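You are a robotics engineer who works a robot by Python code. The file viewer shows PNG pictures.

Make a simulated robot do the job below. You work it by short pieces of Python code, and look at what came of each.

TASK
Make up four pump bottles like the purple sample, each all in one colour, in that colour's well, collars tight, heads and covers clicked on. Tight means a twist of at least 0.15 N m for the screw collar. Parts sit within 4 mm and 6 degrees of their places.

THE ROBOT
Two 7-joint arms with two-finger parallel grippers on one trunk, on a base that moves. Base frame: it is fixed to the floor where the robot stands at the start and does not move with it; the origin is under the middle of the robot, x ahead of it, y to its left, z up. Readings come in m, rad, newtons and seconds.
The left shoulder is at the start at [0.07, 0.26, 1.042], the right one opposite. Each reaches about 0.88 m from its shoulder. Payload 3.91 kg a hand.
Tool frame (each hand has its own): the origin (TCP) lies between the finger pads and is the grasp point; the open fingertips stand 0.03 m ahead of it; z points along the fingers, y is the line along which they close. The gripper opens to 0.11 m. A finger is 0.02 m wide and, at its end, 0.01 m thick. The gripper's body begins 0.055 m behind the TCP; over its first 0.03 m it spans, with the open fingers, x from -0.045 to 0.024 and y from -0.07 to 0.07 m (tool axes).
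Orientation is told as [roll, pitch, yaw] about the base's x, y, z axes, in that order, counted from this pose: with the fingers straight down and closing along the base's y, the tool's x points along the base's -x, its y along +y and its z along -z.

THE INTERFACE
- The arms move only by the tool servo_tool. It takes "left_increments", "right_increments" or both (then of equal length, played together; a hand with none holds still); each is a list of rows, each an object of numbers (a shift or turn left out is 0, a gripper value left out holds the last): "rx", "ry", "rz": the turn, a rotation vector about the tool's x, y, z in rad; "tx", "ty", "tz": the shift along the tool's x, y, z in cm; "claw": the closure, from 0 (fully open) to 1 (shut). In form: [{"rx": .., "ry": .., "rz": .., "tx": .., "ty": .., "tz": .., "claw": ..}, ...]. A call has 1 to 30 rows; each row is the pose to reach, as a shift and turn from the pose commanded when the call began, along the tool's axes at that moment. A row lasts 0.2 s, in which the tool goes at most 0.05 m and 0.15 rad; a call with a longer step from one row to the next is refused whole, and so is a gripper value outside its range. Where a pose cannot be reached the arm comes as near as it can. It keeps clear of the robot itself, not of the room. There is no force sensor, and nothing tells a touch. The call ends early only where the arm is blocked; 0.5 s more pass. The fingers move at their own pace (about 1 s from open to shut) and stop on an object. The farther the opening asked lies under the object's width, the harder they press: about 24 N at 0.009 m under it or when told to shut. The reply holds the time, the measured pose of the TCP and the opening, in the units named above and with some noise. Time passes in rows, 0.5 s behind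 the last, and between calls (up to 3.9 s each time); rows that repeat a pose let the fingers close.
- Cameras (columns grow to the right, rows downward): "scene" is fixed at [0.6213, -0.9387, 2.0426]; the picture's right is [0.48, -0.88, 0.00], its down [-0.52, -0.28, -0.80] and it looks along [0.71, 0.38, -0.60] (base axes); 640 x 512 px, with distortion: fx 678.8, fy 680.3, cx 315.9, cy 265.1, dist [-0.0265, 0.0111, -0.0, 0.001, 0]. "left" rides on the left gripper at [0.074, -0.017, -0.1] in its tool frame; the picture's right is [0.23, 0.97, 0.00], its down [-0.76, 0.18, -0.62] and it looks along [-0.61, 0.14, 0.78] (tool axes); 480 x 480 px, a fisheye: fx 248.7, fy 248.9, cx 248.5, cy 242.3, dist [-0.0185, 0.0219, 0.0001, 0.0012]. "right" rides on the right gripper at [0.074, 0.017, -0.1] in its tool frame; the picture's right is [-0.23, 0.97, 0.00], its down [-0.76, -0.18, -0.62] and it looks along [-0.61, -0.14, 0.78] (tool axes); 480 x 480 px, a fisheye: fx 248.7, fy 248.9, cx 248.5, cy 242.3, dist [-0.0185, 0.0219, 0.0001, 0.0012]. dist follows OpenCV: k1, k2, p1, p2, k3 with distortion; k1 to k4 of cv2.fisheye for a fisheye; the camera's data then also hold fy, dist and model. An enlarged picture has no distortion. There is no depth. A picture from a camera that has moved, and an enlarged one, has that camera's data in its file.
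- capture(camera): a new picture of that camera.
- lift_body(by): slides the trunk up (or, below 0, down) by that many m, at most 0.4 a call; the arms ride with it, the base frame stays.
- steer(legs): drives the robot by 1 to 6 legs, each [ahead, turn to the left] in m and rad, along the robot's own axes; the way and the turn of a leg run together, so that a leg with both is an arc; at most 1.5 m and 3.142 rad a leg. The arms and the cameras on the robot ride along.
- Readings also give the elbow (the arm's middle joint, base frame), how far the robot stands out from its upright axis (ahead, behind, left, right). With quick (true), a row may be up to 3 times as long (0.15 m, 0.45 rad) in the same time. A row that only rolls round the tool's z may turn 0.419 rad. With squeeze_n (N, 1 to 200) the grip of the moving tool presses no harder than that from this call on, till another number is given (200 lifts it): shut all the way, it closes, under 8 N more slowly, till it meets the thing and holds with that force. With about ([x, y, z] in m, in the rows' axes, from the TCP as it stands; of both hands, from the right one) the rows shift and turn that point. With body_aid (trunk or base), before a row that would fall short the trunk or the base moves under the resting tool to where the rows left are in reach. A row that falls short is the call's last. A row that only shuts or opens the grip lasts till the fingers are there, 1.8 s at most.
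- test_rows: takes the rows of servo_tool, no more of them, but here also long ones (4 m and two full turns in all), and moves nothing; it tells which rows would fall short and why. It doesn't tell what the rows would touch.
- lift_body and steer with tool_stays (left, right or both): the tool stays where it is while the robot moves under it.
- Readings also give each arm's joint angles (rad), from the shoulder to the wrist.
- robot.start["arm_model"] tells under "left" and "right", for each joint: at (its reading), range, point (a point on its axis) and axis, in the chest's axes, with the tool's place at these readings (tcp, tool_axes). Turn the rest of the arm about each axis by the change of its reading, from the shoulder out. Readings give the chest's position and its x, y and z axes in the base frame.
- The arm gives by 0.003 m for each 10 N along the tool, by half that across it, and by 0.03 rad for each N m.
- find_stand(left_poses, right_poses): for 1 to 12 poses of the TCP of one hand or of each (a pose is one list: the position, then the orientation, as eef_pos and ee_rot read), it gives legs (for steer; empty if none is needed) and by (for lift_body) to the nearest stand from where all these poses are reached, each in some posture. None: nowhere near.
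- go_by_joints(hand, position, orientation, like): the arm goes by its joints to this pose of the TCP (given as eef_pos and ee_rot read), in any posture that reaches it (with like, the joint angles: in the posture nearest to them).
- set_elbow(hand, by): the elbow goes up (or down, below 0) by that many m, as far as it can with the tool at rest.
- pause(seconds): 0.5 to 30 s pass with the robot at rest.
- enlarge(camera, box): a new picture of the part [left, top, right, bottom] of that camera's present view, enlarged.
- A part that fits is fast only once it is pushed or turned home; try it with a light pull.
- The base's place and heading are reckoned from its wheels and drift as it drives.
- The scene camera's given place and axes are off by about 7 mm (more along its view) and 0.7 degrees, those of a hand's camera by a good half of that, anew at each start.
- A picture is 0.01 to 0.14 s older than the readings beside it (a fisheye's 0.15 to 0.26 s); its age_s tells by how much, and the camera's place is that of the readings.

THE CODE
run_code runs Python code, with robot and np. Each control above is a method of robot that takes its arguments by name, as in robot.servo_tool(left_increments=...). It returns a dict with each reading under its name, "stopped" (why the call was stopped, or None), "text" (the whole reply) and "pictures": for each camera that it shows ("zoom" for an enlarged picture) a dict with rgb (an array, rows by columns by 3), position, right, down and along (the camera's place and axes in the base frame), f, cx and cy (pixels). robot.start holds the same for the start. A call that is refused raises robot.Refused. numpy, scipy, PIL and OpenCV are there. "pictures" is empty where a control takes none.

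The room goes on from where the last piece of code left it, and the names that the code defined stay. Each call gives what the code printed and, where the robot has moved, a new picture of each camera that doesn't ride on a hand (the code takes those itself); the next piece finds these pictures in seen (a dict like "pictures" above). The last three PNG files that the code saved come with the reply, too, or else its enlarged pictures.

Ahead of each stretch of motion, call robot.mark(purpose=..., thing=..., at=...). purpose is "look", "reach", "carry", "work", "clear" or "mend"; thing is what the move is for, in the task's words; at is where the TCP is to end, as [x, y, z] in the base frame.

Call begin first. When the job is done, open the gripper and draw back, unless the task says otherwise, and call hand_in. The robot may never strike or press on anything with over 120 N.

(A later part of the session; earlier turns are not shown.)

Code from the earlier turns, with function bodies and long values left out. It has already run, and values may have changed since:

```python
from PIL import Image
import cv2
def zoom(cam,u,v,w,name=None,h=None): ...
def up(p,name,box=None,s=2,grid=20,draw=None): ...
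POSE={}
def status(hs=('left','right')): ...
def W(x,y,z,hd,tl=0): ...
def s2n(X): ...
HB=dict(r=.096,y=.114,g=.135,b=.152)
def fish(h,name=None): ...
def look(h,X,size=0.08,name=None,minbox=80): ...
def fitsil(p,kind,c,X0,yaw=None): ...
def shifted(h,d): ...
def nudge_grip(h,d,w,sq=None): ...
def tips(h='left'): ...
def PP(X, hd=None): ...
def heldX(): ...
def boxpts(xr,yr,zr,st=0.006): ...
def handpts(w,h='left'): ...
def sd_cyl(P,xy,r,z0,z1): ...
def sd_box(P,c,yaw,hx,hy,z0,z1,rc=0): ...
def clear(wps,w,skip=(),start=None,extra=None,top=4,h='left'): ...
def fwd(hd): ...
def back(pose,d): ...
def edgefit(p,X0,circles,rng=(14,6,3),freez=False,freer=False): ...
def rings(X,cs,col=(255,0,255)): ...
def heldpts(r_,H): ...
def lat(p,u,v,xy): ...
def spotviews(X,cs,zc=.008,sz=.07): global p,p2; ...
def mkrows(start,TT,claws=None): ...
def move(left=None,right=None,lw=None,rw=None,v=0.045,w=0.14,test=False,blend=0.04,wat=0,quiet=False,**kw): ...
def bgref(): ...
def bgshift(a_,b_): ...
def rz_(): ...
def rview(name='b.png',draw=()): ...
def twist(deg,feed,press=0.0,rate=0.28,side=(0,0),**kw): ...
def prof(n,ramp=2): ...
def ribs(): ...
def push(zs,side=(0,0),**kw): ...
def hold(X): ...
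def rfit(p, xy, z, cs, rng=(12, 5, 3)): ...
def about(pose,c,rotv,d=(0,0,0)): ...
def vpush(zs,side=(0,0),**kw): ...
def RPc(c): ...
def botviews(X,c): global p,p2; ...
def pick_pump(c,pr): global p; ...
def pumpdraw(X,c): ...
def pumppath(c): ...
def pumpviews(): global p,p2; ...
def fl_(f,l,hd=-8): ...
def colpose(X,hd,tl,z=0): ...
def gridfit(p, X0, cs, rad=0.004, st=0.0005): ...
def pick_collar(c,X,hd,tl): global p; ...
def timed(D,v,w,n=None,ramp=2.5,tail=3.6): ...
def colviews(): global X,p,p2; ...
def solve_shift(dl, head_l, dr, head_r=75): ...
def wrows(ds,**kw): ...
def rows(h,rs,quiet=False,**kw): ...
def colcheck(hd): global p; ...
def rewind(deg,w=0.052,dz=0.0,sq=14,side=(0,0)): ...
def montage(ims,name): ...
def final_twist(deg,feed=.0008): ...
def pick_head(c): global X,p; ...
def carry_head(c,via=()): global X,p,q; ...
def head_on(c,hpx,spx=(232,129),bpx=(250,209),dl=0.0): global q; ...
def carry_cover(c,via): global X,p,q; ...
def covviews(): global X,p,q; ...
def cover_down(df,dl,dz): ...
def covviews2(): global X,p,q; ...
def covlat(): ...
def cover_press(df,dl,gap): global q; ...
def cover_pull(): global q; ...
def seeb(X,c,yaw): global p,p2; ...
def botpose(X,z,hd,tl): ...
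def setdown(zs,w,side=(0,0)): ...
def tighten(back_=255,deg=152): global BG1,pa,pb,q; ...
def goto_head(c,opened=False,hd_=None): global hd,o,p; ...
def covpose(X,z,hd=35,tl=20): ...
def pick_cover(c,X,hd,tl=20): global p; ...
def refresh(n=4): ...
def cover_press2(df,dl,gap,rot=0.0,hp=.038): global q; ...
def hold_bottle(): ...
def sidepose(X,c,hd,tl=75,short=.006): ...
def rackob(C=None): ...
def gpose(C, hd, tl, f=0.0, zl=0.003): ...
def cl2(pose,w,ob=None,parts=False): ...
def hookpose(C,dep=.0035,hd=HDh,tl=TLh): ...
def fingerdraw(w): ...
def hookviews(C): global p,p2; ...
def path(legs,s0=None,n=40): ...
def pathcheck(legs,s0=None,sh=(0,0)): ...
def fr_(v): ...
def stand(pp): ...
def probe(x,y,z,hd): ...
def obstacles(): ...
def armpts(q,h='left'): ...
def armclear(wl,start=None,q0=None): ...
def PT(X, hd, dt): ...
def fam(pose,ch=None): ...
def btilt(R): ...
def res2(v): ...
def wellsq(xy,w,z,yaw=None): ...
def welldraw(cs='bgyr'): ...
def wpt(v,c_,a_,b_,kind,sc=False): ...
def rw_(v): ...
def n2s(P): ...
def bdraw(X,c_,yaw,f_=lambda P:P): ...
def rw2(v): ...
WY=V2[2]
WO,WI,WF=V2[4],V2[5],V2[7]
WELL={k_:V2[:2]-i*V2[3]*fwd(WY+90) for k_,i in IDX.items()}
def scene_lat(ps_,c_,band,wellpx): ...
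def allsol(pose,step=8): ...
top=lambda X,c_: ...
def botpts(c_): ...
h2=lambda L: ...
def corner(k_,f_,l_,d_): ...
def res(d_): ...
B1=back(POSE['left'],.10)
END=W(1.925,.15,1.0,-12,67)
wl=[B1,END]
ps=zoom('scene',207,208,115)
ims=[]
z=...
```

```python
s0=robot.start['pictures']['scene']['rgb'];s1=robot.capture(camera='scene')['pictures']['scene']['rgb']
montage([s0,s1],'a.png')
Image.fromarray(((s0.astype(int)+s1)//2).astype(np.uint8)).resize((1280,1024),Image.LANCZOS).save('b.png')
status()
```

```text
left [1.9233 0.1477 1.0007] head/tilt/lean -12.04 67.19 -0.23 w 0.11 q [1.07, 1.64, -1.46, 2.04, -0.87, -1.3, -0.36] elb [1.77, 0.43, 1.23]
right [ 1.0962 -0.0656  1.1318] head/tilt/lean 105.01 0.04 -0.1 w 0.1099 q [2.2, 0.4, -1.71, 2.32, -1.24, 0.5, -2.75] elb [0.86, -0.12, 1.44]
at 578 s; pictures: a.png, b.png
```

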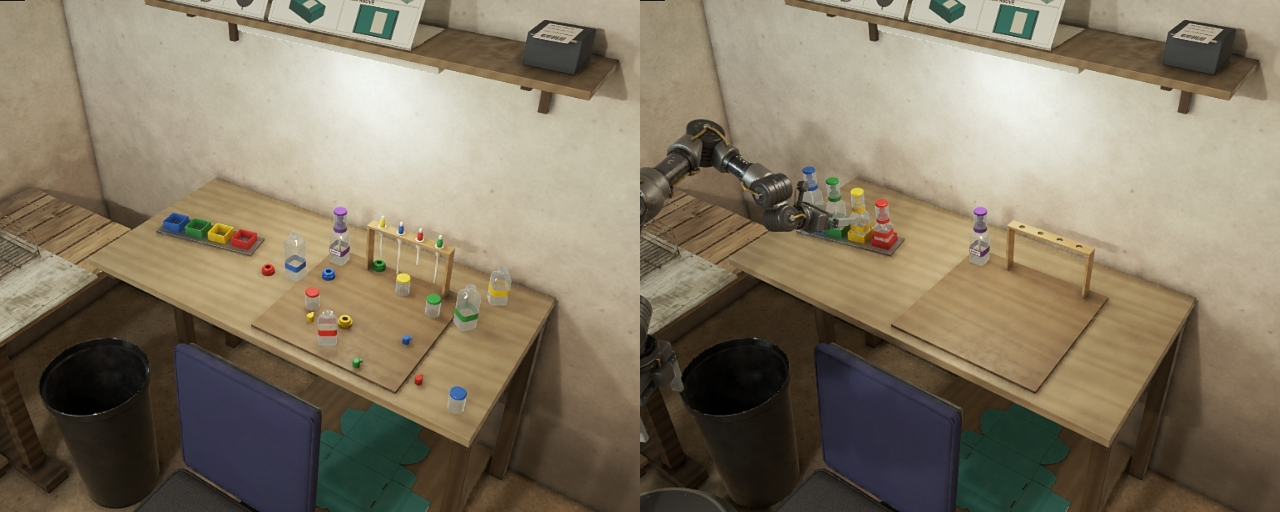

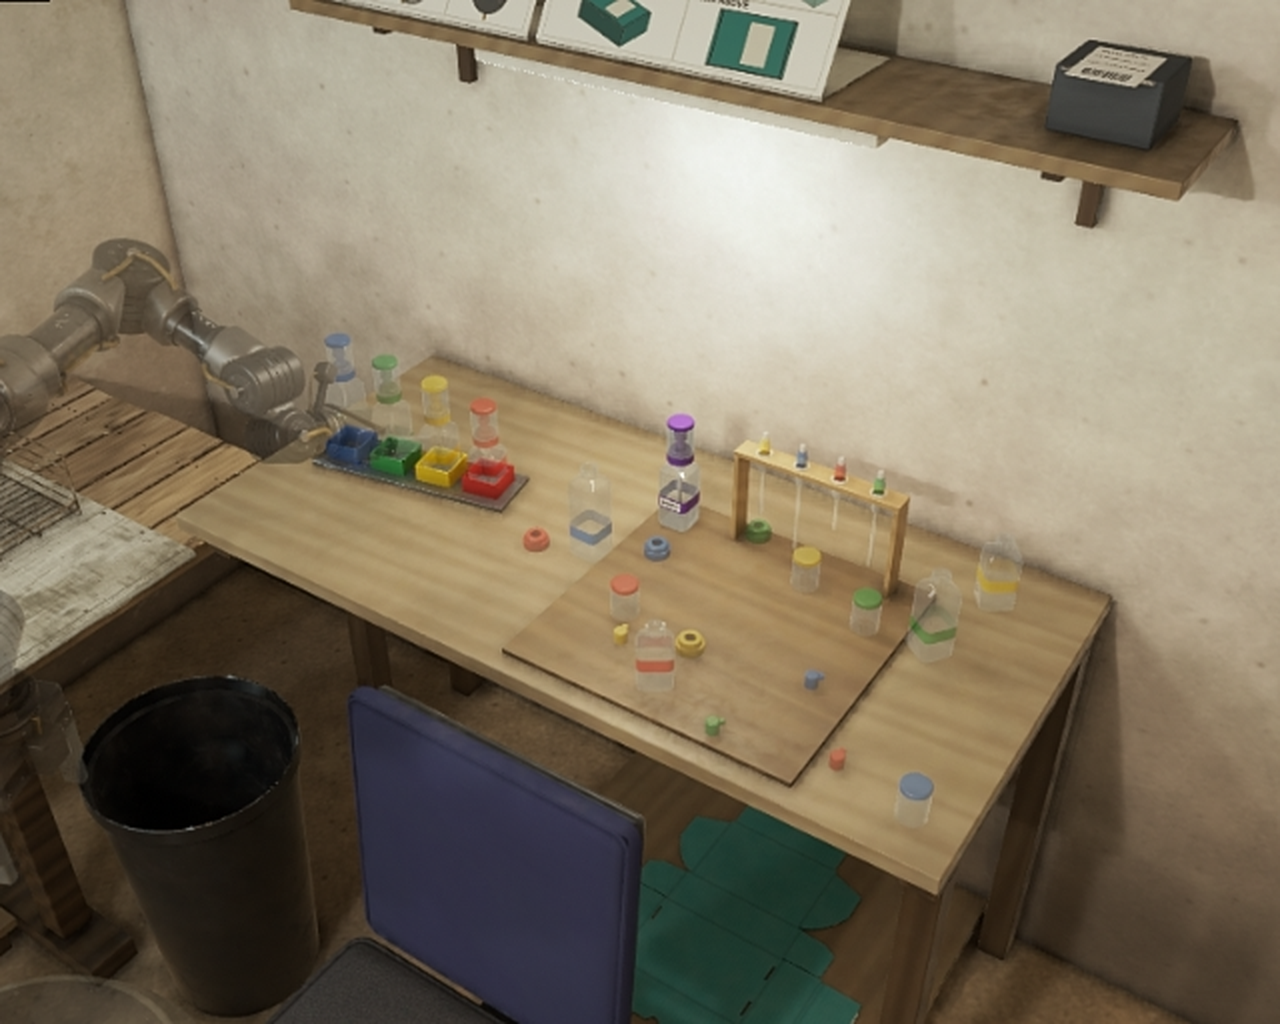

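```python
g=lambda a:cv2.cvtColor(a,cv2.COLOR_RGB2GRAY).astype(np.float32)
for nm,(l,t,r,b_) in dict(bin=(70,330,170,420),chair=(170,335,330,512),sample=(322,200,358,270),rack=(436,240,462,300),shelf=(515,15,620,115)).items():
    print(nm,np.round(cv2.phaseCorrelate(g(s0[t:b_,l:r]).copy(),g(s1[t:b_,l:r]).copy())[0],2))
montage([cv2.resize(a[320:512,0:240],None,fx=3.5,fy=3.5,interpolation=cv2.INTER_CUBIC) for a in (s0,s1)],'a.png')
```

```text
bin [0.07 0.13]
chair [ 0.19 -0.17]
sample [-0.06  0.1 ]
rack [0.59 0.21]
shelf [-0.01  0.01]
at 578 s; pictures: a.png
```

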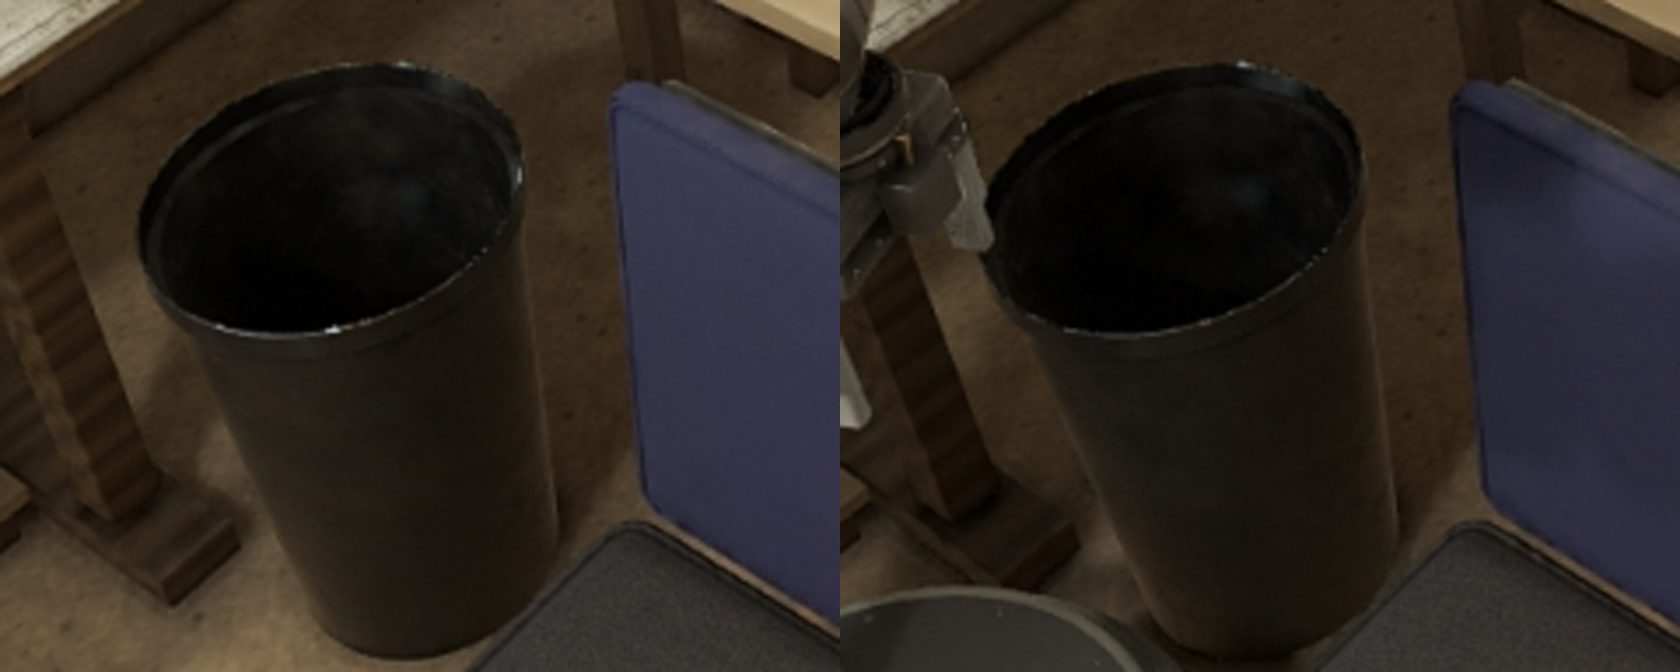

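Request:
hand_in()

```text
Handed in.
```

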